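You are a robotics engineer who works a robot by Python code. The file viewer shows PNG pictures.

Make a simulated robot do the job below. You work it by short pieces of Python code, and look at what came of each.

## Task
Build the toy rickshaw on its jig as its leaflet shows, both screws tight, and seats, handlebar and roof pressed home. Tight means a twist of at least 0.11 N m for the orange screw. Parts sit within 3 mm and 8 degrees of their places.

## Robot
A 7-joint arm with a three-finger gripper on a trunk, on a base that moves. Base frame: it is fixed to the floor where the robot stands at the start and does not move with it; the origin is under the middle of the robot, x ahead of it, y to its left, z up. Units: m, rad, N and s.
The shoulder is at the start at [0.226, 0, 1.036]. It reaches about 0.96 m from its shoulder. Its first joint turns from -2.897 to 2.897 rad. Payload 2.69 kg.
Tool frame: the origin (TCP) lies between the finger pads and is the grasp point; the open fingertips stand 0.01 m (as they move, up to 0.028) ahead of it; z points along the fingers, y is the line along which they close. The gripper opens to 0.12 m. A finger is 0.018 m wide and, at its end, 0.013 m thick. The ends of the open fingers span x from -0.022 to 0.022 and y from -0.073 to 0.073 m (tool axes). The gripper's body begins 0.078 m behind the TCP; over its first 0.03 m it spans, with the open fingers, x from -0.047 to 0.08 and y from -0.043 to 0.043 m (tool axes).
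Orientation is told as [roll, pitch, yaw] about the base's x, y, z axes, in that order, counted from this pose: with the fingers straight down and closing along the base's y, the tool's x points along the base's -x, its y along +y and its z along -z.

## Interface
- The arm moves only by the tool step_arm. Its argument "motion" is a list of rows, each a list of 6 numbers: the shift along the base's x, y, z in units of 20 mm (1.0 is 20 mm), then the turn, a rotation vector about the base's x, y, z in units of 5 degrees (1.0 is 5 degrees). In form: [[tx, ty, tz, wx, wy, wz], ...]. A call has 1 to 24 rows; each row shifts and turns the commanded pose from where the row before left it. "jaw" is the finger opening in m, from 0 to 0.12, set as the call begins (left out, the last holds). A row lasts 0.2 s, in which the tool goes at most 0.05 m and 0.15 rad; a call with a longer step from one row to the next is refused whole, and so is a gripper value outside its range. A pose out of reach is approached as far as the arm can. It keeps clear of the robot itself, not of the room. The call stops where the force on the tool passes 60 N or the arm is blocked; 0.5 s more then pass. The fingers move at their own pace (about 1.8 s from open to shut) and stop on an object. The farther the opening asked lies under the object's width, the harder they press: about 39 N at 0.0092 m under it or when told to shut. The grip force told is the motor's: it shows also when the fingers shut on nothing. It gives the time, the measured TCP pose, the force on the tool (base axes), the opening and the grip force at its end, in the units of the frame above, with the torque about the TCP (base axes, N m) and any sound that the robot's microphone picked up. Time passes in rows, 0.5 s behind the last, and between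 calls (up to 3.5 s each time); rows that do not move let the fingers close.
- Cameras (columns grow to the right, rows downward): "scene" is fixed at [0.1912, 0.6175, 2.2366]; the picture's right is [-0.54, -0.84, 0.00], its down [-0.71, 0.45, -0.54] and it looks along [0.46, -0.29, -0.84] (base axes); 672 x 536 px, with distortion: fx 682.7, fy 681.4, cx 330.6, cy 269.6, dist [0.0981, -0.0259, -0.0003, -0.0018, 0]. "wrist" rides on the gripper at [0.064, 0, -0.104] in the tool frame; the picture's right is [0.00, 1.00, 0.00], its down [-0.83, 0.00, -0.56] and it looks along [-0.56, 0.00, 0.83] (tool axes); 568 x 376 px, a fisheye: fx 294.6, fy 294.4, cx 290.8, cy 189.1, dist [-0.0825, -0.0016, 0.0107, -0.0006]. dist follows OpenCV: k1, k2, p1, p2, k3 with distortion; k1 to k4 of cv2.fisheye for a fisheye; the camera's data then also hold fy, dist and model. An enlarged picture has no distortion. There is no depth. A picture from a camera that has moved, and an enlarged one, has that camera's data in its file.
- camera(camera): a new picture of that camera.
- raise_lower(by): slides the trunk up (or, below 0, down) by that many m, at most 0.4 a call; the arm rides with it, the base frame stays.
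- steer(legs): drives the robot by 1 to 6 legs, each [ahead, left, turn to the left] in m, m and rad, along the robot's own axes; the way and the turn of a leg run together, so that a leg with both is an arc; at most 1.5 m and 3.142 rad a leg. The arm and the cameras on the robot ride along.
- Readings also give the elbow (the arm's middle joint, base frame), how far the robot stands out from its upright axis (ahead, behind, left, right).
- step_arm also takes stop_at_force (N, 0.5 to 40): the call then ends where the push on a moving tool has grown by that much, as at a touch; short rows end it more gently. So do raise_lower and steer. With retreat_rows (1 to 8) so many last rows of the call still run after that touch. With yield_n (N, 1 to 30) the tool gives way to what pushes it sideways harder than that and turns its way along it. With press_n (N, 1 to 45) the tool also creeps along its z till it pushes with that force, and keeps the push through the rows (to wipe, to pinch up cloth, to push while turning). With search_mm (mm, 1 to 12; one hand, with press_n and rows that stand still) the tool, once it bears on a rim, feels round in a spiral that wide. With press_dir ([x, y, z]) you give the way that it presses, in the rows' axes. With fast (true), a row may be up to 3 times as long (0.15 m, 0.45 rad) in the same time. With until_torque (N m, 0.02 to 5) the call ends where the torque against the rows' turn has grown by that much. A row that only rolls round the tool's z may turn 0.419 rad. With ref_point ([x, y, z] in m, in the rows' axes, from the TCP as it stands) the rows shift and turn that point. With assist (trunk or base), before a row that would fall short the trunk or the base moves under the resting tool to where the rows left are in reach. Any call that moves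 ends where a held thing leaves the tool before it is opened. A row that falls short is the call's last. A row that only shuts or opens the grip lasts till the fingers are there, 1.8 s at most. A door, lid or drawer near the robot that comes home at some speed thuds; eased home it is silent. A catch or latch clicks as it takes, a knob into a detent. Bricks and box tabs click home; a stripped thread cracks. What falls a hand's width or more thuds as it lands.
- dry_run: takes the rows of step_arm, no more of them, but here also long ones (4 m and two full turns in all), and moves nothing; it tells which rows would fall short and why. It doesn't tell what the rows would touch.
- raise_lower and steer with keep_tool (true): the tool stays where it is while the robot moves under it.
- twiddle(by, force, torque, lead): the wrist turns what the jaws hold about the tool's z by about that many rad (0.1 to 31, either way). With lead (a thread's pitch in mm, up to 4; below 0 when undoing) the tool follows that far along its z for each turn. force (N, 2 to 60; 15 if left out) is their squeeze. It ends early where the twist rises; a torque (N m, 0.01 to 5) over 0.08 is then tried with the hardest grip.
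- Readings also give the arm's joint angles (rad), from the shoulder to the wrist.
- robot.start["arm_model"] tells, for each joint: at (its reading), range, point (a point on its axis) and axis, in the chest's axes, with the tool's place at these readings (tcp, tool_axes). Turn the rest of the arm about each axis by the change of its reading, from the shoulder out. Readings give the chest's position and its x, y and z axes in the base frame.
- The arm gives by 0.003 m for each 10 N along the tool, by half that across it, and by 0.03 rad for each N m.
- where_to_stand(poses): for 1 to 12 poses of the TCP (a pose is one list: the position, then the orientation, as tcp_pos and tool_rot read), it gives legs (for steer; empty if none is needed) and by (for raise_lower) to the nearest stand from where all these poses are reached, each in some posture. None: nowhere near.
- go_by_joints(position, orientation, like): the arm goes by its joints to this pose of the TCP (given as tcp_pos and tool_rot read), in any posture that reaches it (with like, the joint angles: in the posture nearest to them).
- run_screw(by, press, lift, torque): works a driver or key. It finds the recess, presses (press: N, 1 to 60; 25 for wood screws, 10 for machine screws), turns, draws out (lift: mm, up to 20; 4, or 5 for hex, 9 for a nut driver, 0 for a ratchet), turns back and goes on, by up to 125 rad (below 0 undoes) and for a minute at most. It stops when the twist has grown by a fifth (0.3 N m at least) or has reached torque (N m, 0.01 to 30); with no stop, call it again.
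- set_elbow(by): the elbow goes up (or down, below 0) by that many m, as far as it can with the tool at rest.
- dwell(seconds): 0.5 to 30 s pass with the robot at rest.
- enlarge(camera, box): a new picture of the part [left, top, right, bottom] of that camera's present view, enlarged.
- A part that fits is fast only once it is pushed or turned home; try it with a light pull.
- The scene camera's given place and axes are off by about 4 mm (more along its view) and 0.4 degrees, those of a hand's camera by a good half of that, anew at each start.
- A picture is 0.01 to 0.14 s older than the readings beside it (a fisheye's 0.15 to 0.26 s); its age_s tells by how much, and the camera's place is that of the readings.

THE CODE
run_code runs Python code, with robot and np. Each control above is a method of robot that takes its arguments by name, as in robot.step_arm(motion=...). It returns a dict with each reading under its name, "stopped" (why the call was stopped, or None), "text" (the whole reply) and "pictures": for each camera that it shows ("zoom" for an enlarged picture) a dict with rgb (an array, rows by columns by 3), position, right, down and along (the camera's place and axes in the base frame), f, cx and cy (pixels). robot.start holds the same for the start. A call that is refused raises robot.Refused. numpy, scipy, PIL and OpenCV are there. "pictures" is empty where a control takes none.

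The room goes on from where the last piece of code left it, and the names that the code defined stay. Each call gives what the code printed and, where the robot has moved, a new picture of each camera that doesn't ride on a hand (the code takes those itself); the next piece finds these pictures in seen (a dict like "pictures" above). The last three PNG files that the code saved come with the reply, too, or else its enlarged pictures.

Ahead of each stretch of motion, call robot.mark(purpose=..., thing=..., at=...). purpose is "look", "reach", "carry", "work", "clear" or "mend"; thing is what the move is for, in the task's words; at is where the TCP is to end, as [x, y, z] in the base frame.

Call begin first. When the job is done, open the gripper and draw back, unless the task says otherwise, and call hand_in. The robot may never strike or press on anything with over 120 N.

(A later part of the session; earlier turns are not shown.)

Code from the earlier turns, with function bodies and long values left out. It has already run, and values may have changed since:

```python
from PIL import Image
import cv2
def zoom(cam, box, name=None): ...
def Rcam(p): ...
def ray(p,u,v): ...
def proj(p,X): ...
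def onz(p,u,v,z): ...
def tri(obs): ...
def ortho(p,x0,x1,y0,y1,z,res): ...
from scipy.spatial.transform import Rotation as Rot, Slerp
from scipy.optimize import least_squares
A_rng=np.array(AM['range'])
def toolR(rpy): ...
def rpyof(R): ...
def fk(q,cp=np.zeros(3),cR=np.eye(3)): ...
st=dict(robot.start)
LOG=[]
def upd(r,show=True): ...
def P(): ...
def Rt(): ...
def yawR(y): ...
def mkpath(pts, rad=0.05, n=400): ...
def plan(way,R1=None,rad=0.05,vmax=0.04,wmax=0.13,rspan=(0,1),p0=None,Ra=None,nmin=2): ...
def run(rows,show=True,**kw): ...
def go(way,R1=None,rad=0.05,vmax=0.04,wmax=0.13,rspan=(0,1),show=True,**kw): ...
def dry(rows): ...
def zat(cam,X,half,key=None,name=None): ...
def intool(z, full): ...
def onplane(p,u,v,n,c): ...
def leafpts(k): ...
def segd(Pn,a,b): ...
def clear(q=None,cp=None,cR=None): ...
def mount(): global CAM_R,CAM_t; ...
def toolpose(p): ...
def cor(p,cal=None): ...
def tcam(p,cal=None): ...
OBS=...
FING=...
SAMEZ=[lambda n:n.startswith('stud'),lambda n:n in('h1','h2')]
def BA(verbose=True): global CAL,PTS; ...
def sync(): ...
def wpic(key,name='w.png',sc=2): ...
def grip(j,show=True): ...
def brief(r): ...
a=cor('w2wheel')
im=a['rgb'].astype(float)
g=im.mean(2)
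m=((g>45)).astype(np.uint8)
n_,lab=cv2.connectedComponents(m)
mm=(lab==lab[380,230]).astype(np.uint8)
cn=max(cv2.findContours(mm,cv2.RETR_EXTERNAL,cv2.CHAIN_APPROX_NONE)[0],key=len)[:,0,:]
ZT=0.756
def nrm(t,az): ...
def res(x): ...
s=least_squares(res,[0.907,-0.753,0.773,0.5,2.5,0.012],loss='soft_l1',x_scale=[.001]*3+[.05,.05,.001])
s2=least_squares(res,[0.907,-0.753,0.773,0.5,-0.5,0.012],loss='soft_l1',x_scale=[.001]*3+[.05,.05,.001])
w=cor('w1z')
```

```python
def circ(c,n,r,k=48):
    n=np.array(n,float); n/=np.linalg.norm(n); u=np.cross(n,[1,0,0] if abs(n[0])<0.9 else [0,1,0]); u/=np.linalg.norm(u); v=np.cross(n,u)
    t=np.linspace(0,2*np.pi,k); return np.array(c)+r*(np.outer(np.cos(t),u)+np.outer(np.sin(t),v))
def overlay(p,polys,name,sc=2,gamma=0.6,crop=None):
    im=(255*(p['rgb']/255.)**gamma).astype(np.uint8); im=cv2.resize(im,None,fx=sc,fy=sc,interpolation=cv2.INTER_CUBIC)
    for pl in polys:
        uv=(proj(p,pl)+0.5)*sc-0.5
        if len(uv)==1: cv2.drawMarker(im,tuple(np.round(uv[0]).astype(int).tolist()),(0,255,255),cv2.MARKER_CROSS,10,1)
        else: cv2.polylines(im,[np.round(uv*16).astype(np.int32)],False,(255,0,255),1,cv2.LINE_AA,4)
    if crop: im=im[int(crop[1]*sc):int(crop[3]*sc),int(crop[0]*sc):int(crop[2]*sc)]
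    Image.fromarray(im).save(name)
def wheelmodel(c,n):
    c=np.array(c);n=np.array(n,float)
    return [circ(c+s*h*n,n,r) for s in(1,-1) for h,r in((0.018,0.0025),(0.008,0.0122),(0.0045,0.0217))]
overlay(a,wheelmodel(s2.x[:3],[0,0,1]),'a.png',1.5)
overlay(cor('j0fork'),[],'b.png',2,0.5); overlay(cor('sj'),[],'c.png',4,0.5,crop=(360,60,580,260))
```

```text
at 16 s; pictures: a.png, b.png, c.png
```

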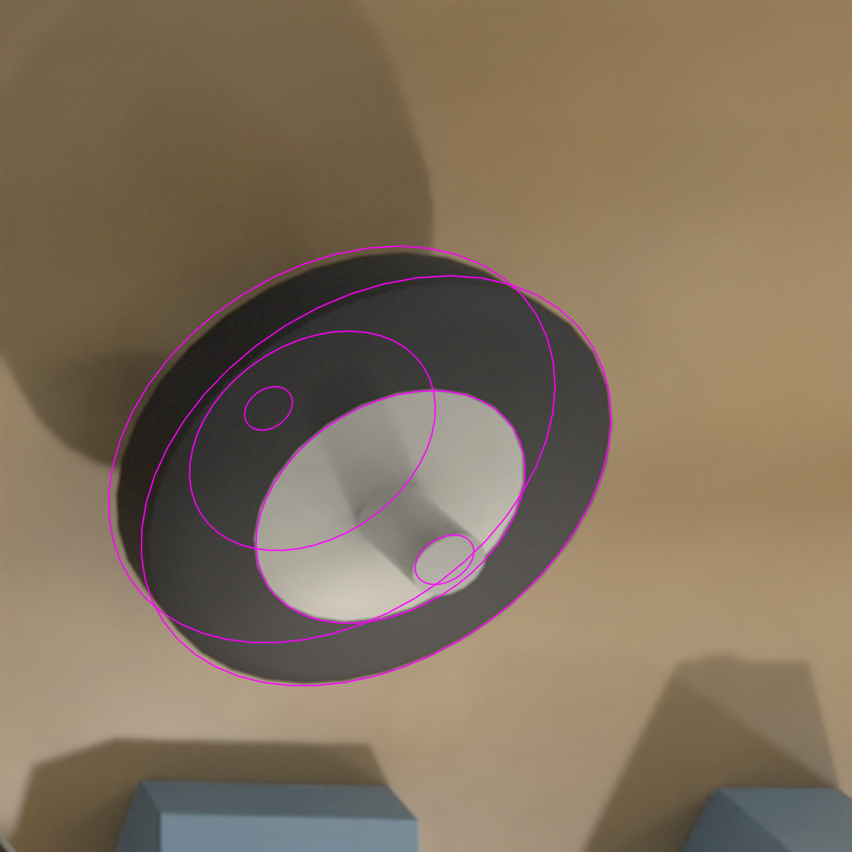

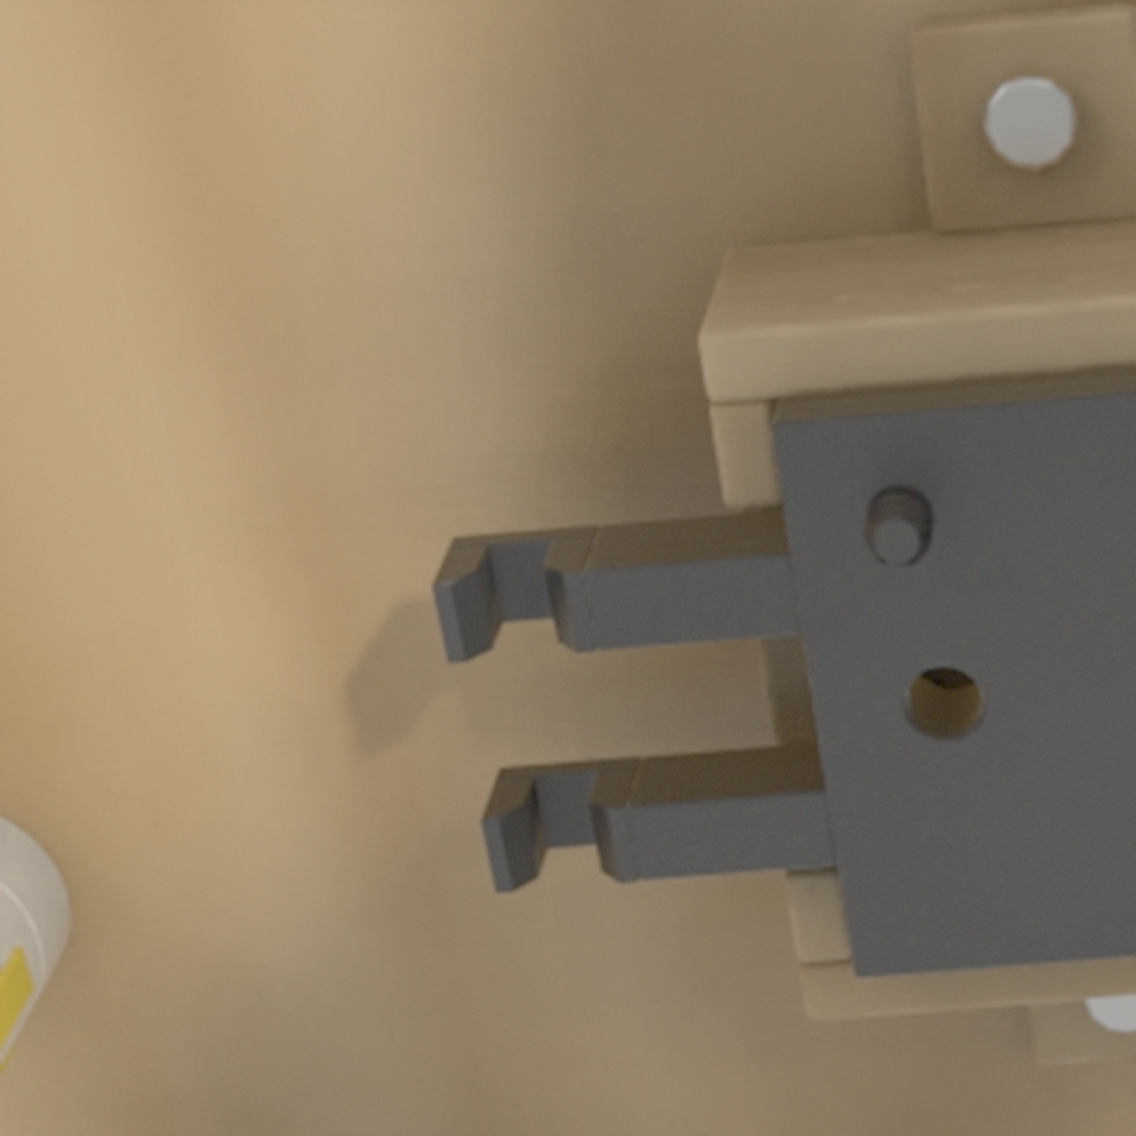

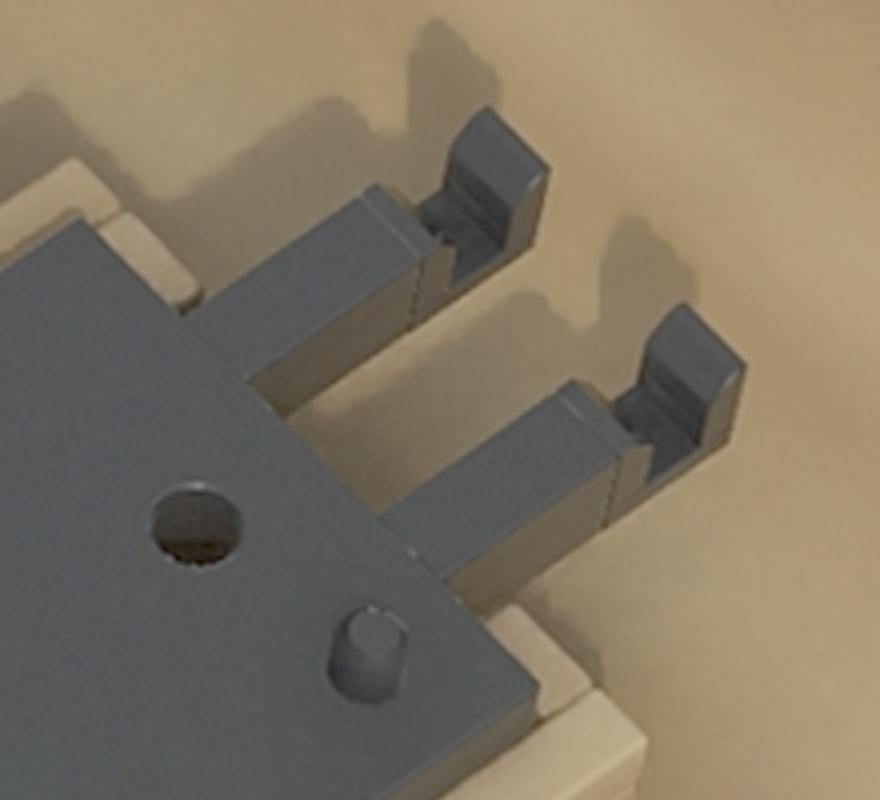

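```python
def sjp(u,v): return ('sj',360+(u+.5)/4-.5,60+(v+.5)/4-.5)
def fkp(u,v): return ('j0fork',(u+.5)/2-.5,(v+.5)/2-.5)
OBS.update({'cFN':[fkp(775,422),sjp(540,683)],'cFF':[fkp(855,975),sjp(82,218)],'fkN':[fkp(434,587),sjp(746,364)],'fkF':[fkp(496,891),sjp(488,104)],
 'fkNi':[fkp(448,661),sjp(685,301)],'fkFi':[fkp(483,819),sjp(551,168)],'cRF':[('j0z',558,415),('sj',131,288)]})
SAMEZ[1]=lambda n:n in('h1','h2','cFN','cFF','cRF')
FING+=[('f9',248,186,.009,-.0045,2),('f9',308,102,.022,.0045,2),('f9',304,264,-.004,.0045,2),('f9',303,357,-.022,.0045,2)]
s=BA(False)
def chframe():
    global CO,CX,CY,CYAW
    CO=(PTS['h1']+PTS['h2'])/2
    f=(PTS['fkN']+PTS['fkF'])/2-PTS['h2']; f[2]=0; CX=f/np.linalg.norm(f); CY=np.cross([0,0,1],CX); CYAW=np.arctan2(CX[1],CX[0]); print('chassis',CO,CYAW,CYAW+np.pi/2)
chframe()
def toC(X): d=np.array(X)-CO; return np.array([d@CX,d@CY,d[2]])*1000
def fromC(a,b,c): return CO+(a*CX+b*CY+np.array([0,0,c]))/1000
for n in('h1','h2','cFN','cFF','fkN','fkF','fkNi','fkFi','cRF'): print(n,toC(PTS[n]))
def T(*obs): 
    X,e=tri([(cor(k),u,v) for k,u,v in obs]); return X,np.round(np.array(e)*1000,1)
for n,o in dict(notchbotF=[fkp(488,546),sjp(699,449)],notchbotR=[fkp(553,540),sjp(647,483)],botfront=[fkp(453,538),sjp(731,438)],chamF=[fkp(482,567),sjp(707,410)],pin1=[fkp(897,543),sjp(376,630)],pin2=[('j0z',369,404),('sj',257,220)]).items():
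    X,e=T(*o); print(n,toC(X),e)
for uv in [(418,196),(427,426),(467,190),(469,419),(561,183)]: print(uv,toC(onz(cor('j0z'),*uv,CO[2])))
print(PTS['stud_b'],PTS['axN'],PTS['axF'])
```

```text
cal [ 0.0024 -0.0018 -0.0054 -0.0008  0.0071  0.0047  0.0015 -0.0012 -0.0014  0.0028  0.0006  0.0004] 
sd [0.0005 0.0003 0.0012 0.001  0.0017 0.0017 0.005  0.0047 0.004  0.003  0.0034 0.0018] 
tipz,ins [0.0103 0.0288 0.0282 0.0001] rms 0.525009491292205
chassis [ 0.8133 -0.0009  0.7936] -1.4820241077252274 0.08877221906966914
h1 [25.524  -0.0079 -0.0092]
h2 [-25.524    0.0079   0.0092]
cFN [ 38.8956 -31.9119   0.0101]
cFF [39.2653 31.562  -0.0211]
fkN [ 77.0942 -17.7358   0.1914]
fkF [77.2891 17.7517  0.1526]
fkNi [77.2676 -9.3523  0.1376]
fkFi [76.8919  8.7529  0.8033]
cRF [-80.6201  31.561   -0.0638]
notchbotF [ 73.0783 -17.8669 -10.6701] [0.2 0.2]
notchbotR [ 65.4671 -18.7298  -8.1037] [0.1 0.1]
botfront [ 77.026  -18.3615 -12.2499] [0.1 0.1]
chamF [ 72.2818 -18.4435  -2.4362] [0.1 0.1]
pin1 [ 27.093  -21.3591   8.392 ] [0.2 0.2]
pin2 [-29.5762  21.4648   6.4363] [0.5 0.5]
(418, 196) [-44.6645 -31.4138   0.    ]
(427, 426) [-45.1982  31.9466   0.    ]
(467, 190) [-56.7796 -31.8495   0.    ]
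(469, 419) [-56.5311  30.8576   0.    ]
(561, 183) [-79.8989 -31.5521   0.    ]
[ 1.0294 -0.706   0.7794] [ 0.979  -0.7509  0.7767] [ 1.015  -0.7485  0.7785]
at 16 s; pictures: none, as the robot has not moved
```

```python
def ik(pos,R,q0,cp,cR=np.eye(3),wq=0.002,elz=None):
    def res(q):
        t,Rr,pts=fk(q,cp,cR); o=[t-pos,0.3*Rot.from_matrix(Rr@R.T).as_rotvec(),wq*(q-q0)]
        if elz is not None: o.append([0.1*(pts[3][2]-elz)])
        return np.concatenate(o)
    s=least_squares(res,np.clip(q0,A_rng[:,0]+.021,A_rng[:,1]-.021),bounds=(A_rng[:,0]+.02,A_rng[:,1]-.02))
    return s.x,np.linalg.norm(s.fun[:6])
def sim(rows,q0=None,p0=None,Ra=None,cp=None,cR=None,every=3):
    q=np.array(st['joint angles']) if q0 is None else q0; p=P() if p0 is None else np.array(p0); R=Rt() if Ra is None else Ra
    cp=np.array(st['chest position']) if cp is None else cp; cR=np.array(st['chest axes']).T if cR is None else cR
    for i,r_ in enumerate(np.array(rows)):
        p=p+r_[:3]*0.02; R=Rot.from_rotvec(r_[3:]*np.radians(5)).as_matrix()@R
        q,e=ik(p,R,q,cp,cR)
        if i%every==0 or i==len(rows)-1: print(i,p,np.round(q,2),round(e,4),'elb',np.round(fk(q,cp,cR)[2][3],2),{k:min(v) for k,v in clear(q,cp,cR).items()})
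    return q,p,R
al=np.radians(35); ax_t=np.array([np.sin(al),0,np.cos(al)])
def pickR(yaw):
    R=yawR(yaw)@Rot.from_rotvec([0,-al,0]).as_matrix(); return R
Rp=pickR(np.radians(60)); print(Rp@ax_t)
Wc=np.array([0.9072,-0.7532,0.774]); wt=np.array([0,0,0.0245])
Pp=Wc-Rp@wt; print(Pp)
be=np.radians(22); yv=np.cos(be)*CX-np.sin(be)*np.array([0,0,1]); dv=-np.sin(be)*CX-np.cos(be)*np.array([0,0,1]); zv=np.cos(al)*CY+np.sin(al)*dv
Rpl=np.stack([np.cross(yv,zv),yv,zv],1); Ppl=fromC(69,0,1)-Rpl@wt; print(Ppl,rpyof(Rpl))
sync()
rows=plan([[0.96,-0.775,0.845],Pp-Rp[:,2]*0.04],Rp)
q,p_,R_=sim(rows)
for base in [(0.0,-0.3),(0.1,-0.45),(0.2,-0.55),(0.29,-0.69),(0.0,0.0),(0.15,0.25)]:
    cp=np.array([base[0]+0.127,base[1],1.037]); seen_=[]
    for sd in range(12):
        rng=np.random.default_rng(sd); q0=rng.uniform(A_rng[:,0],A_rng[:,1]); q0[1]=1.8;q0[2]=rng.choice([1.5,-1.5]);q0[0]=0
        q1,e=ik(Ppl,Rpl,q0,cp,elz=1.12,wq=0.0002)
        if e<0.002 and not any(np.abs(q1-x).max()<0.2 for x in seen_): seen_.append(q1); print(base,np.round(q1,2),np.round(fk(q1,cp)[2][3],2))
```

```text
[-0. -0. -1.]
[ 0.9002 -0.7654  0.7941]
[ 0.7999 -0.0766  0.8076] [-0.6137  0.8626  2.7391]
0 [ 0.9958 -0.7507  0.816 ] [-0.81  1.8   1.7   1.89 -1.74 -1.39 -2.68] 0.0 elb [ 0.79 -0.46  1.12] {'rick': 0.787, 'ele': 0.092, 'lan': 0.215}
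3 [ 0.9645 -0.7678  0.833 ] [-0.72  1.9   1.72  2.01 -1.68 -1.48 -2.7 ] 0.0 elb [ 0.8  -0.5   1.15] {'rick': 0.821, 'ele': 0.144, 'lan': 0.254}
6 [ 0.9141 -0.7816  0.8333] [-0.56  2.    1.79  2.19 -1.59 -1.59 -2.76] 0.0 elb [ 0.82 -0.55  1.18] {'rick': 0.87, 'ele': 0.155, 'lan': 0.303}
9 [ 0.8887 -0.7852  0.8268] [-0.46  2.02  1.86  2.27 -1.54 -1.65 -2.8 ] 0.0 elb [ 0.83 -0.58  1.18] {'rick': 0.898, 'ele': 0.155, 'lan': 0.326}
(0.0, -0.3) [-1.29  1.85  2.05  2.07  2.8   0.88 -1.4 ] [0.35 0.03 1.12]
(0.0, -0.3) [-1.29  1.85  2.05  2.07 -0.34 -0.88  1.74] [0.36 0.03 1.12]
(0.0, -0.3) [ 0.52  1.85 -2.05  2.07  0.36 -0.94 -0.8 ] [ 0.55 -0.45  1.12]
(0.0, -0.3) [ 0.52  1.85 -2.05  2.07 -2.78  0.94  2.34] [ 0.55 -0.45  1.12]
(0.1, -0.45) [-1.75  1.79  2.01  2.06  2.84  0.53 -1.12] [ 0.3 -0.1  1.1]
(0.1, -0.45) [-1.72  1.85  2.05  2.06 -0.22 -0.51  1.88] [ 0.31 -0.1   1.12]
(0.1, -0.45) [ 0.08  1.85 -2.05  2.06  0.52 -1.28 -0.64] [ 0.68 -0.45  1.12]
(0.1, -0.45) [ 1.24 -1.13 -1.54  2.06  2.51  0.87 -0.17] [ 0.25 -0.13  0.88]
(0.2, -0.55) [-2.01  1.83  2.04  1.97  2.84  0.19 -1.  ] [ 0.31 -0.22  1.11]
(0.2, -0.55) [-1.99  1.85  2.07  1.97 -0.18 -0.19  2.  ] [ 0.31 -0.22  1.12]
(0.2, -0.55) [-0.29  1.85 -2.07  1.96  0.69 -1.46 -0.52] [ 0.75 -0.42  1.12]
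(0.2, -0.55) [-1.94  1.94  2.15  1.96 -2.84  0.19 -1.7 ] [ 0.33 -0.22  1.15]
(0.2, -0.55) [ 0.98 -1.13 -1.58  1.96  2.11  0.74  0.3 ] [ 0.27 -0.26  0.88]
(0.29, -0.69) [-2.02  1.86  2.19  1.55 -0.35  0.27  2.19] [ 0.39 -0.36  1.12]
(0.29, -0.69) [-0.78  1.86 -2.19  1.55  0.94 -1.43 -0.51] [ 0.75 -0.42  1.12]
(0.29, -0.69) [-2.09  1.74  2.03  1.55 -2.84 -0.27 -1.48] [ 0.37 -0.36  1.08]
(0.0, 0.0) [-0.55  1.85  2.05  2.08  2.53  1.46 -1.69] [0.54 0.16 1.12]
(0.0, 0.0) [-0.55  1.85  2.05  2.08 -0.62 -1.46  1.45] [0.54 0.16 1.12]
(0.0, 0.0) [ 1.27  1.85 -2.05  2.08  0.16 -0.33 -1.04] [ 0.36 -0.33  1.12]
(0.0, 0.0) [ 1.16  2.01 -2.21  2.08  2.84  0.35  2.71] [ 0.39 -0.29  1.17]
(0.15, 0.25) [ 0.21  1.85  2.07  1.92 -1.03 -1.8   1.12] [0.71 0.15 1.12]
(0.15, 0.25) [ 1.86  1.85 -2.07  1.92  0.01  0.33 -1.21] [ 0.31 -0.09  1.12]
(0.15, 0.25) [ 1.9   1.77 -2.    1.92  2.84 -0.34  2.19] [ 0.29 -0.1   1.1 ]
(0.15, 0.25) [ 0.2   1.85  2.07  1.92  2.11  1.8  -2.03] [0.71 0.15 1.12]
at 16 s; pictures: none, as the robot has not moved
```

```python
robot.mark(purpose='mend',thing='front wheel',at=Pp.round(4).tolist())
r=go([[0.965,-0.775,0.862],Pp-Rp[:,2]*0.05],Rp,rad=0.08,vmax=0.03,wmax=0.1,jaw=0.066,show=False); brief(r); print(sync(),Pp-Rp[:,2]*0.05,rpyof(Rp)); print(clear())
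wpic('w3','w.png'); a=zat('wrist',Wc,60,'w3z'); overlay(cor(a),wheelmodel(Wc,[0,0,1]),'a.png',1.5)
```

```text
{'stopped': None, 't': 18.4, 'tcp_pos': [0.8827, -0.7909, 0.8357], 'tool_rot': [-0.003, -0.613, 1.052], 'force': [0.4, -0.2, 0.2], 'moment': [-0.05, -0.01, 0.02], 'finger_gap': 0.0657, 'grip_force': 0.1, 'joint angles': [-0.471, 1.977, 1.799, 2.276, -1.546, -1.719, -2.81], 'elbow': [0.8332, -0.5758, 1.1706]} []
(array([ 0.884 , -0.7916,  0.8347]), array([-0.0033, -0.6112,  1.0533])) [ 0.8858 -0.7902  0.835 ] [ 0.     -0.6109  1.0472]
{'rick': [0.891, 0.891, 0.986, 1.052], 'ele': [0.227, 0.198, 0.198, 0.16], 'lan': [0.509, 0.482, 0.481, 0.335]}
at 18 s; pictures: scene, w.png, a.png
```

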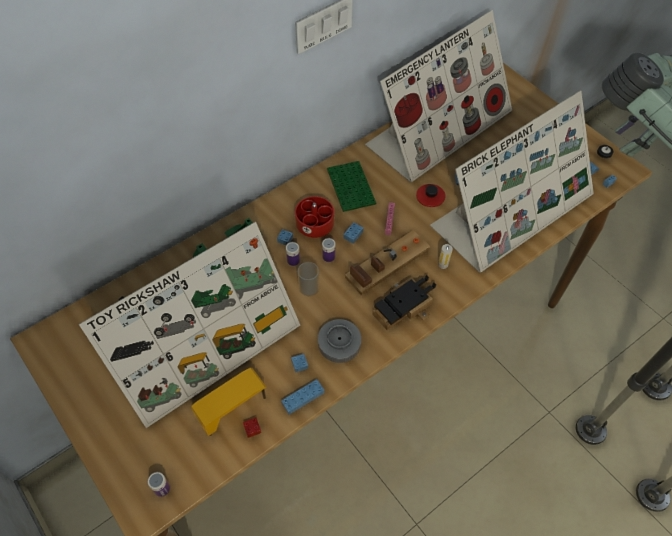

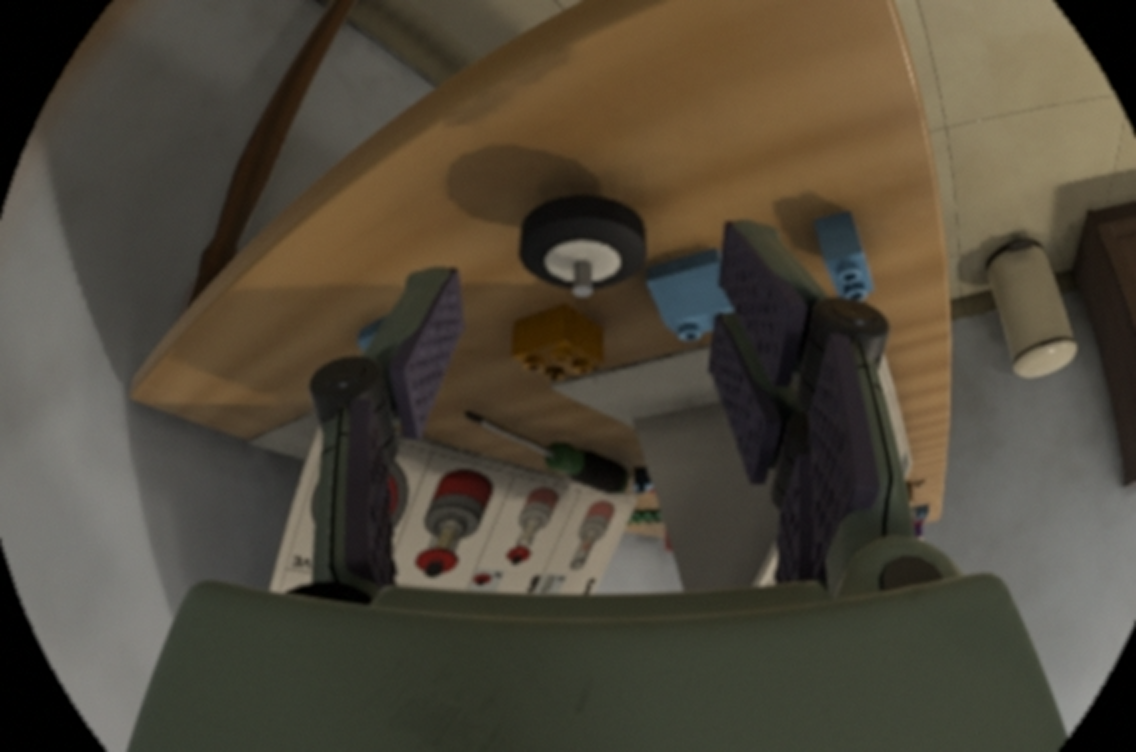

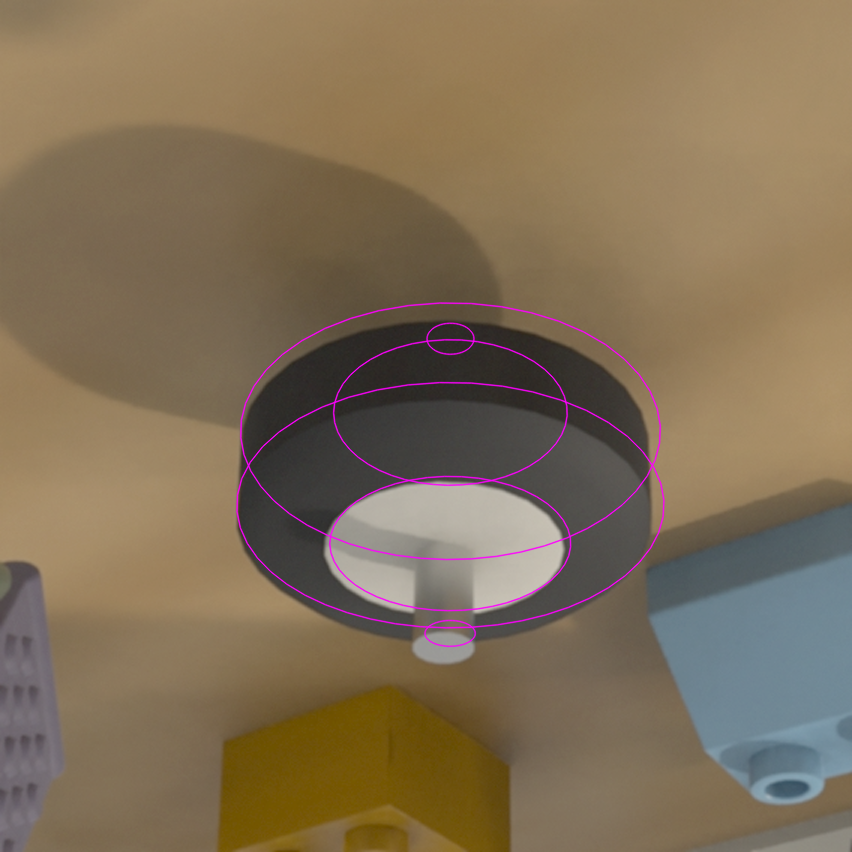

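```python
def sp(k,u,v,sc): return (k,(u+.5)/sc-.5,(v+.5)/sc-.5)
OBS['axtop']=[('w2wheel',299.5,376),sp('w3z',443.5,647,1.5)]
OBS['stud_w']=[sp('w2',845,478,2),sp('w3z',789,788,1.5)]
OBS['foot'].append(sp('w2',537,557,2)); OBS['lanc'].append(sp('w2',148,604,2))
OBS['dtip']=[('d0tip',58,321),sp('w3',466,413,2)]
s=BA(False); chframe()
for n in('axtop','stud_w','foot','dtip','lanc'): print(n,T(*OBS[n]))
def wheelmodel(c,n):
    c=np.array(c);n=np.array(n,float)
    return [circ(c+s*h*n,n,r) for s in(1,-1) for h,r in((0.018,0.003),(0.0075,0.0122),(0.0045,0.021))]
Wc=T(*OBS['axtop'])[0]-[0,0,0.018]; print(Wc)
overlay(cor('w3z'),wheelmodel(Wc,[0,0,1]),'a.png',1.5)
```

```text
cal [ 0.0025 -0.0018 -0.0061 -0.0007  0.0065  0.0048  0.0017 -0.0017 -0.0009  0.003   0.0006  0.0005] 
sd [0.0005 0.0003 0.0008 0.001  0.0016 0.0016 0.0051 0.0047 0.004  0.0031 0.0035 0.0017] 
tipz,ins [0.0097 0.0282 0.0276 0.0002] rms 0.8579229483381036
chassis [ 0.8135 -0.0009  0.7942] -1.4812953677047584 0.08950095909013811
axtop (array([ 0.9078, -0.7534,  0.7939]), array([0., 0.]))
stud_w (array([ 0.8979, -0.6808,  0.78  ]), array([1.5, 1.5]))
foot (array([ 1.0093, -0.6139,  0.7611]), array([0.6, 1.2, 1.8]))
dtip (array([ 1.0837, -0.6058,  0.7636]), array([0.5, 0.5]))
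lanc (array([ 1.2068, -0.5926,  0.8175]), array([1.9, 2.3, 2. , 1.9]))
[ 0.9078 -0.7534  0.7759]
at 18 s; pictures: a.png
```

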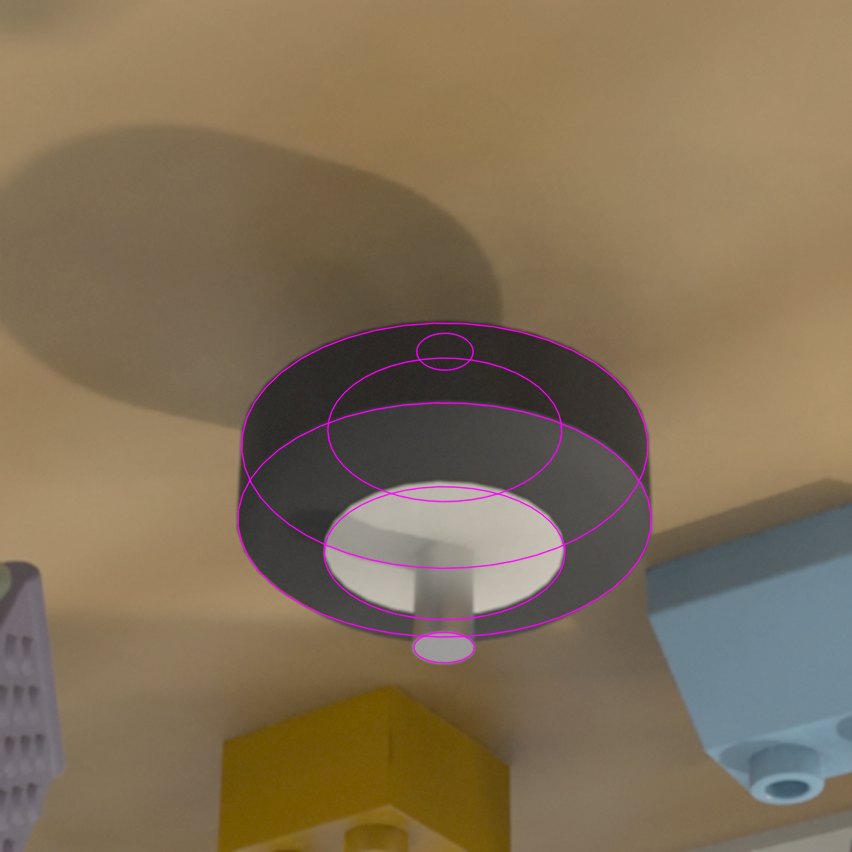

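```python
wt=np.array([0,0,0.0232]); Pp=Wc-Rp@wt
r=go([Pp],Rp,vmax=0.015,stop_at_force=4,show=False); brief(r); print(sync(),Pp)
a=zat('wrist',Wc,80,'w4z'); overlay(cor(a),wheelmodel(Wc,[0,0,1]),'a.png',1.5); print(Rt().T@(Wc-P()))
```

```text
{'stopped': None, 't': 20.9, 'tcp_pos': [0.9015, -0.7641, 0.7948], 'tool_rot': [-0.001, -0.609, 1.045], 'force': [-0.1, 0.4, 0.4], 'moment': [-0.01, 0.01, -0.02], 'finger_gap': 0.0657, 'grip_force': 0.0, 'joint angles': [-0.513, 1.93, 1.906, 2.264, -1.417, -1.658, -2.773], 'elbow': [0.8356, -0.5598, 1.1507]} []
(array([ 0.9009, -0.7655,  0.7942]), array([-0.0001, -0.6112,  1.0443])) [ 0.9011 -0.765   0.7949]
[-0.0008  0.0001  0.0229]
at 21 s; pictures: scene, a.png
```

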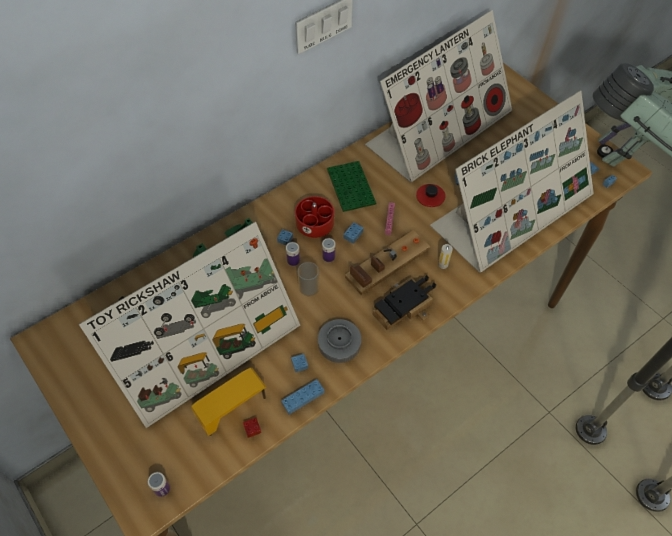

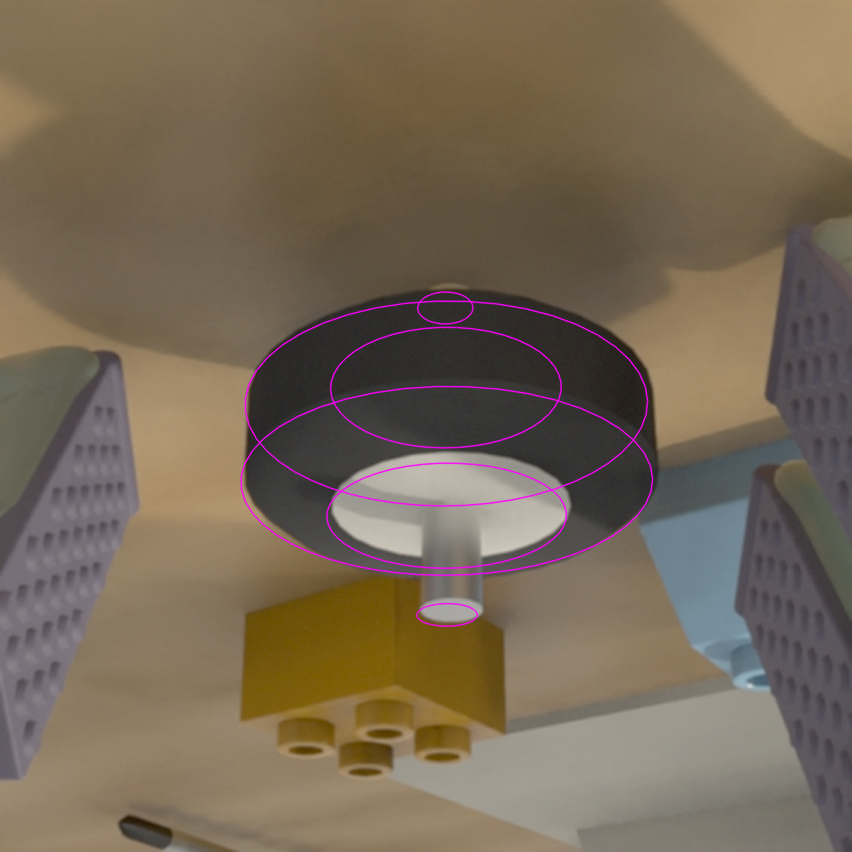

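```python
r=grip(0.036,False); brief(r); sync()
a=zat('wrist',Wc,80,'w5z'); overlay(cor(a),wheelmodel(Wc,[0,0,1]),'a.png',1.5)
```

```text
{'stopped': None, 't': 21.9, 'tcp_pos': [0.9014, -0.764, 0.7953], 'tool_rot': [0.001, -0.609, 1.045], 'force': [-0.5, 0.5, 1.3], 'moment': [0.02, 0.0, 0.02], 'finger_gap': 0.0418, 'grip_force': 17.6, 'joint angles': [-0.513, 1.93, 1.906, 2.264, -1.419, -1.658, -2.772], 'elbow': [0.8356, -0.5598, 1.1507]} ['mean force: [-0.53, 0.09, 0.59]']
at 22 s; pictures: scene, a.png
```

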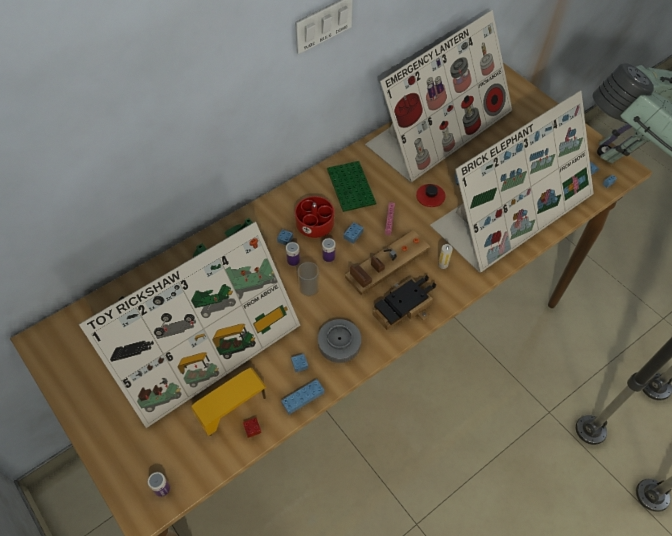

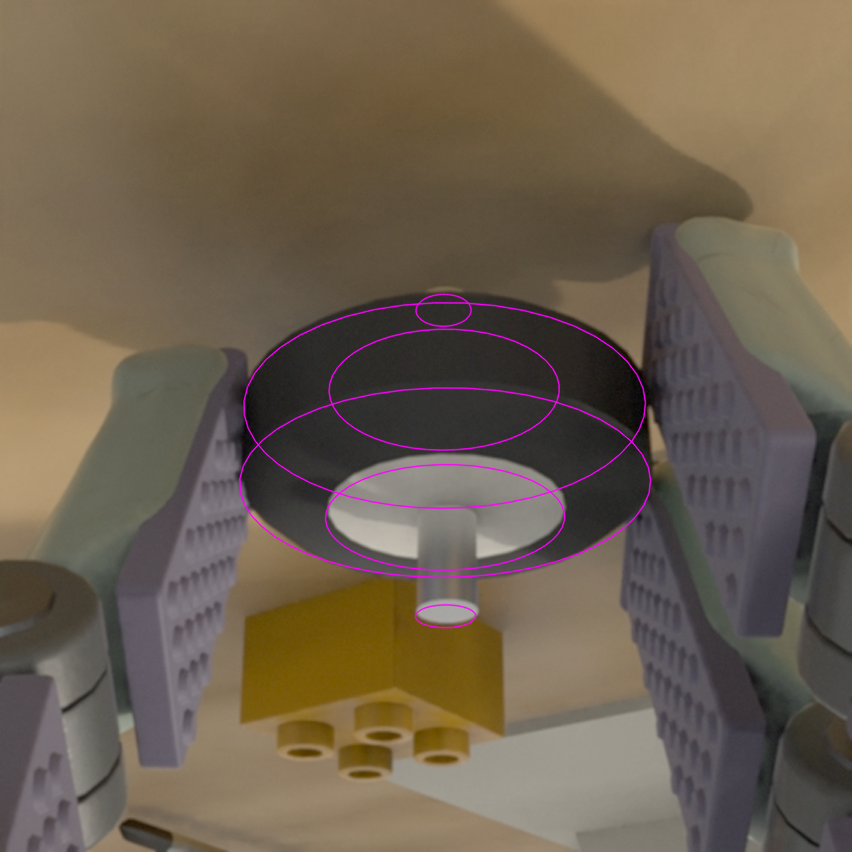

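```python
sync()
rows1=plan([P()+[0,0,0.07],[0.77,-0.75,0.93]],yawR(-0.7),rad=0.06,rspan=(0.08,1),wmax=0.145); print(len(rows1))
q,p_,R_=sim(rows1)
cp=np.array([0.127,-0.08,1.037]); p2=p_+cp-np.array(st['chest position'])
rows2=plan([Ppl+[-0.0,0,0.06]],Rpl,p0=p2,Ra=R_,wmax=0.145); print(len(rows2))
sim(rows2,q,p2,R_,cp,np.eye(3));
```

```text
17
0 [ 0.9008 -0.7653  0.7983] [-0.51  1.93  1.9   2.26 -1.43 -1.66 -2.77] 0.0 elb [ 0.83 -0.56  1.15] {'rick': 0.871, 'ele': 0.141, 'lan': 0.303}
3 [ 0.8978 -0.765   0.831 ] [-0.61  1.99  1.79  2.32 -1.47 -1.62 -2.54] 0.0 elb [ 0.81 -0.54  1.18] {'rick': 0.86, 'ele': 0.136, 'lan': 0.311}
6 [ 0.8775 -0.7626  0.8694] [-0.81  2.01  1.58  2.42 -1.55 -1.55 -2.06] 0.0 elb [ 0.77 -0.49  1.19] {'rick': 0.83, 'ele': 0.133, 'lan': 0.339}
9 [ 0.8417 -0.7584  0.8942] [-0.98  1.94  1.38  2.49 -1.69 -1.53 -1.58] 0.0 elb [ 0.73 -0.44  1.17] {'rick': 0.796, 'ele': 0.142, 'lan': 0.378}
12 [ 0.8026 -0.7538  0.9137] [-1.08  1.83  1.23  2.52 -1.87 -1.58 -1.12] 0.0 elb [ 0.71 -0.41  1.14] {'rick': 0.768, 'ele': 0.162, 'lan': 0.419}
15 [ 0.7733 -0.7504  0.9284] [-1.1   1.76  1.15  2.52 -2.01 -1.66 -0.82] 0.0 elb [ 0.71 -0.4   1.12] {'rick': 0.754, 'ele': 0.182, 'lan': 0.45}
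16 [ 0.77 -0.75  0.93] [-1.1   1.75  1.14  2.52 -2.03 -1.67 -0.79] 0.0 elb [ 0.71 -0.4   1.11] {'rick': 0.752, 'ele': 0.184, 'lan': 0.454}
22
0 [ 0.4834 -0.1371  0.9299] [-1.07  1.76  1.15  2.5  -2.02 -1.68 -0.76] 0.0 elb [0.42 0.21 1.12] {'rick': 0.598, 'ele': 0.358, 'lan': 0.678}
3 [ 0.5214 -0.1298  0.9224] [-0.95  1.79  1.26  2.4  -1.92 -1.78 -0.49] 0.0 elb [0.46 0.19 1.13] {'rick': 0.57, 'ele': 0.324, 'lan': 0.641}
6 [ 0.572  -0.1202  0.9124] [-0.84  1.83  1.39  2.31 -1.75 -1.88 -0.1 ] 0.0 elb [0.49 0.15 1.14] {'rick': 0.527, 'ele': 0.281, 'lan': 0.592}
9 [ 0.6227 -0.1105  0.9025] [-0.76  1.88  1.52  2.25 -1.54 -1.89  0.29] 0.0 elb [0.5  0.13 1.15] {'rick': 0.486, 'ele': 0.24, 'lan': 0.544}
12 [ 0.6733 -0.1008  0.8925] [-0.73  1.93  1.66  2.24 -1.3  -1.82  0.68] 0.0 elb [0.5  0.12 1.16] {'rick': 0.448, 'ele': 0.203, 'lan': 0.497}
15 [ 0.724  -0.0911  0.8825] [-0.73  1.99  1.8   2.23 -1.06 -1.65  1.03] 0.0 elb [0.5  0.12 1.18] {'rick': 0.413, 'ele': 0.171, 'lan': 0.451}
18 [ 0.7746 -0.0815  0.8726] [-0.76  2.04  1.94  2.21 -0.81 -1.41  1.35] 0.0 elb [0.49 0.12 1.19] {'rick': 0.381, 'ele': 0.148, 'lan': 0.406}
21 [ 0.7999 -0.0766  0.8676] [-0.78  2.06  2.    2.19 -0.69 -1.27  1.49] 0.0 elb [0.48 0.13 1.19] {'rick': 0.367, 'ele': 0.142, 'lan': 0.385}
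at 22 s; pictures: none, as the robot has not moved
```

```python
robot.mark(purpose='carry',thing='front wheel',at=Ppl.round(4).tolist())
r=go([P()+[0,0,0.07],[0.805,-0.775,0.93]],yawR(-0.7),rad=0.06,rspan=(0.08,1),wmax=0.145,show=False); brief(r)
if not r['stopped'] and r['finger_gap']>0.039:
    r=upd(robot.steer(legs=[[-0.30,0.61,0.0]]))
    zat('wrist',(295,150),80,'w6z','a.png');
```

```text
{'stopped': None, 't': 25.6, 'tcp_pos': [0.806, -0.7737, 0.9289], 'tool_rot': [0.005, 0.0, -0.702], 'force': [-0.5, 1.0, -0.1], 'moment': [-0.02, 0.0, 0.01], 'finger_gap': 0.0418, 'grip_force': 17.2, 'joint angles': [-0.979, 1.754, 1.203, 2.409, -1.963, -1.676, -0.791], 'elbow': [0.7449, -0.4206, 1.1163]} []
t: 31.0
tcp_pos: [0.5106, -0.1424, 0.9289]
tool_rot: [-0.001, -0.002, -0.673]
force: [0.1, -0.2, -0.9]
moment: [0.02, -0.03, -0.02]
finger_gap: 0.0418
grip_force: 17.2
joint angles: [-0.983, 1.749, 1.201, 2.407, -1.967, -1.676, -0.787]
elbow: [0.4378, 0.2097, 1.1131]
trunk travel left (down, up): [-0.613, 0.0]
robot x, y, heading: [-0.0053, -0.075, 0.022]
stands out: [0.561, 0.306, 0.339, 0.306]
chest position: [0.1208, -0.072, 1.037]
chest axes: [[0.9999, 0.0168, -0.0001], [-0.0168, 0.9999, 0.0002], [0.0001, -0.0002, 1.0]]
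at 31 s; pictures: scene, a.png
```

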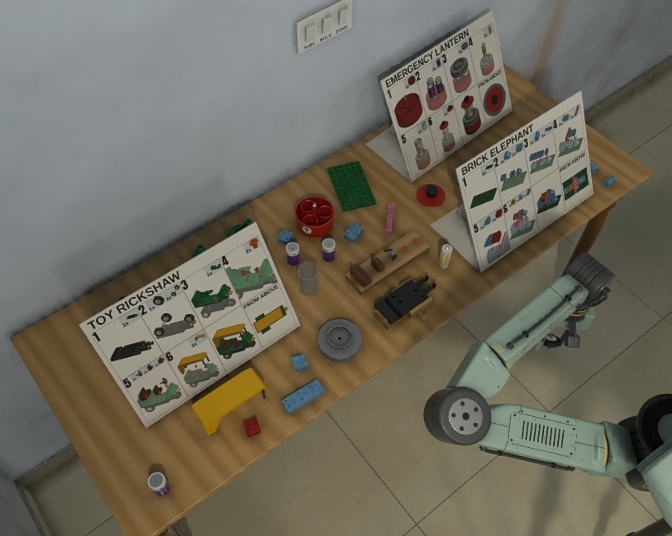

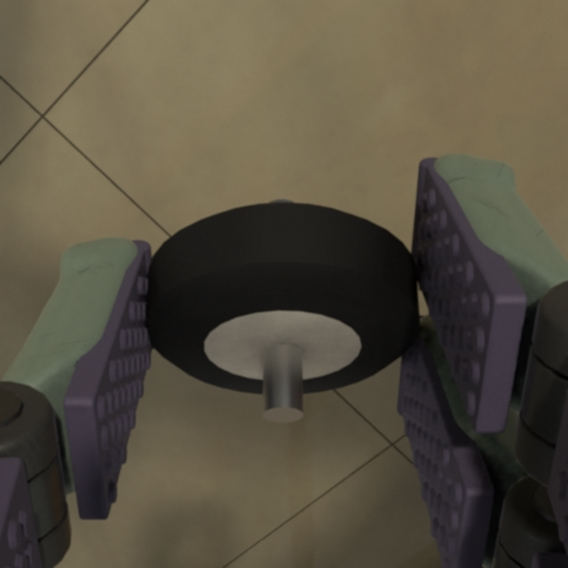

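```python
a=tcam('w6z')
def resw(x):
    c=x[:3]; n=np.array([np.sin(x[3]),x[4],np.cos(x[3])]); n/=np.linalg.norm(n); out=[]
    def cres(h,r,pts):
        cc=c+h*n; uv=proj(a,circ(cc,n,r,720))
        return [np.linalg.norm(uv-q,axis=1).min() for q in pts]
    out+=list(proj(a,c-0.018*n)[0]-[283.5,414.5])
    out+=cres(-0.007,0.0122,[(204,345),(361,345),(283,310),(250,377),(315,377)])
    out+=cres(0.0045,0.021,[(280,203.5),(200,221),(360,219),(149.5,272),(414.5,272)])
    out+=cres(-0.0045,0.021,[(147,328),(420,326),(240,388),(325,388),(281,263)])
    out+=cres(0.018,0.003,[(280,199.5)])
    return out
s=least_squares(resw,[0,0,0.023,al,0],x_scale=[.001]*3+[.02,.02],diff_step=None); print(s.x,s.cost,np.degrees(s.x[3]))
wt=s.x[:3]; ax_t=np.array([np.sin(s.x[3]),s.x[4],np.cos(s.x[3])]); ax_t/=np.linalg.norm(ax_t)
overlay(a,wheelmodel(wt,ax_t),'a.png',1.5)
```

```text
[-0.0002  0.0003  0.0237  0.6068 -0.0022] 12.00564622438789 34.76606925250611
at 31 s; pictures: a.png
```

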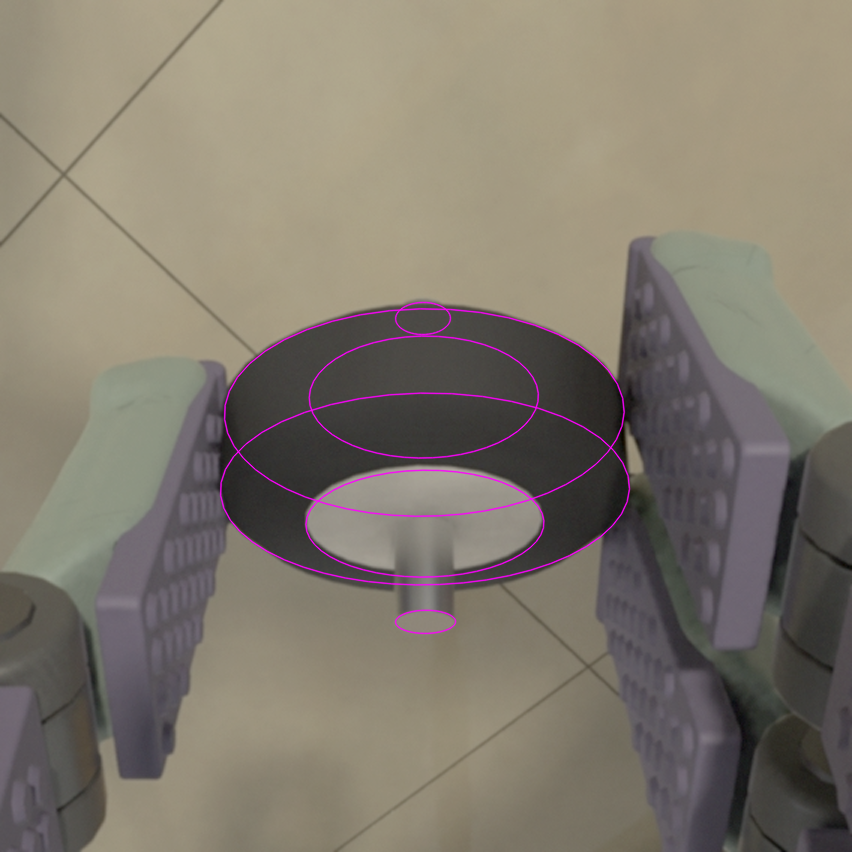

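```python
al=s.x[3]; be=np.radians(25); UP=np.array([0,0,1.])
yv=np.cos(be)*CX-np.sin(be)*UP; dv=-np.sin(be)*CX-np.cos(be)*UP; zv=np.cos(al)*CY+np.sin(al)*dv
Rpl=np.stack([np.cross(yv,zv),yv,zv],1); Ppl=fromC(69,0,-2)-Rpl@wt
sync()
rows=plan([Ppl+[-0.02,0,0.09],Ppl+[0,0,0.04]],Rpl,wmax=0.145,rspan=(0,0.93)); print(len(rows)); q,_,_=sim(rows,every=6)
r=run(rows,show=False); brief(r); print(sync(),Ppl,rpyof(Rpl))
def chmodel():
    L=[[(39,-31.7),(39,31.7),(-45,31.7),(-45,-31.7),(39,-31.7)],[(-56.6,31.7),(-80,31.7),(-80,-31.7),(-56.6,-31.7),(-56.6,31.7)]]
    for s_ in(1,-1): L+=[[(39,9*s_),(63,9*s_),(63,17.8*s_),(39,17.8*s_)],[(75,9*s_),(77.2,9*s_),(77.2,17.8*s_),(75,17.8*s_),(75,9*s_)]]
    return [np.array([fromC(x,y,0) for x,y in l]) for l in L]+[circ(fromC(x,0,0),UP,0.004) for x in(25.5,-25.5)]
wpic('p1','w.png'); a=zat('wrist',fromC(55,0,10),90,'p1z'); overlay(cor(a),chmodel()+wheelmodel(P()+Rt()@wt,Rt()@ax_t),'a.png',2)
```

```text
23
0 [ 0.5147 -0.1422  0.9291] [-0.97  1.75  1.21  2.39 -1.96 -1.69 -0.75] 0.0 elb [0.44 0.2  1.11] {'rick': 0.58, 'ele': 0.33, 'lan': 0.647}
6 [ 0.5969 -0.122   0.9184] [-0.75  1.84  1.42  2.18 -1.73 -1.9  -0.05] 0.0 elb [0.5  0.14 1.14] {'rick': 0.515, 'ele': 0.264, 'lan': 0.57}
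12 [ 0.6909 -0.099   0.9063] [-0.65  1.95  1.67  2.14 -1.31 -1.84  0.76] 0.0 elb [0.51 0.11 1.17] {'rick': 0.442, 'ele': 0.198, 'lan': 0.485}
18 [ 0.7801 -0.0787  0.8791] [-0.71  2.04  1.95  2.18 -0.8  -1.42  1.43] 0.0 elb [0.49 0.12 1.19] {'rick': 0.379, 'ele': 0.15, 'lan': 0.405}
22 [ 0.8009 -0.0769  0.8447] [-0.69  2.    2.06  2.14 -0.65 -1.33  1.5 ] 0.0 elb [0.5  0.12 1.17] {'rick': 0.362, 'ele': 0.138, 'lan': 0.378}
{'stopped': None, 't': 35.8, 'tcp_pos': [0.8013, -0.0755, 0.8439], 'tool_rot': [-0.683, 0.841, 2.69], 'force': [0.1, -1.5, 0.4], 'moment': [0.01, -0.01, 0.02], 'finger_gap': 0.0418, 'grip_force': 18.1, 'joint angles': [-0.757, 1.869, 1.95, 2.143, -0.592, -1.412, 1.625], 'elbow': [0.4904, 0.1485, 1.1301]} []
(array([ 0.8017, -0.0764,  0.8448]), array([-0.6826,  0.8428,  2.6881])) [ 0.8009 -0.0769  0.8047] [-0.6855  0.8398  2.6842]
at 36 s; pictures: scene, w.png, a.png
```

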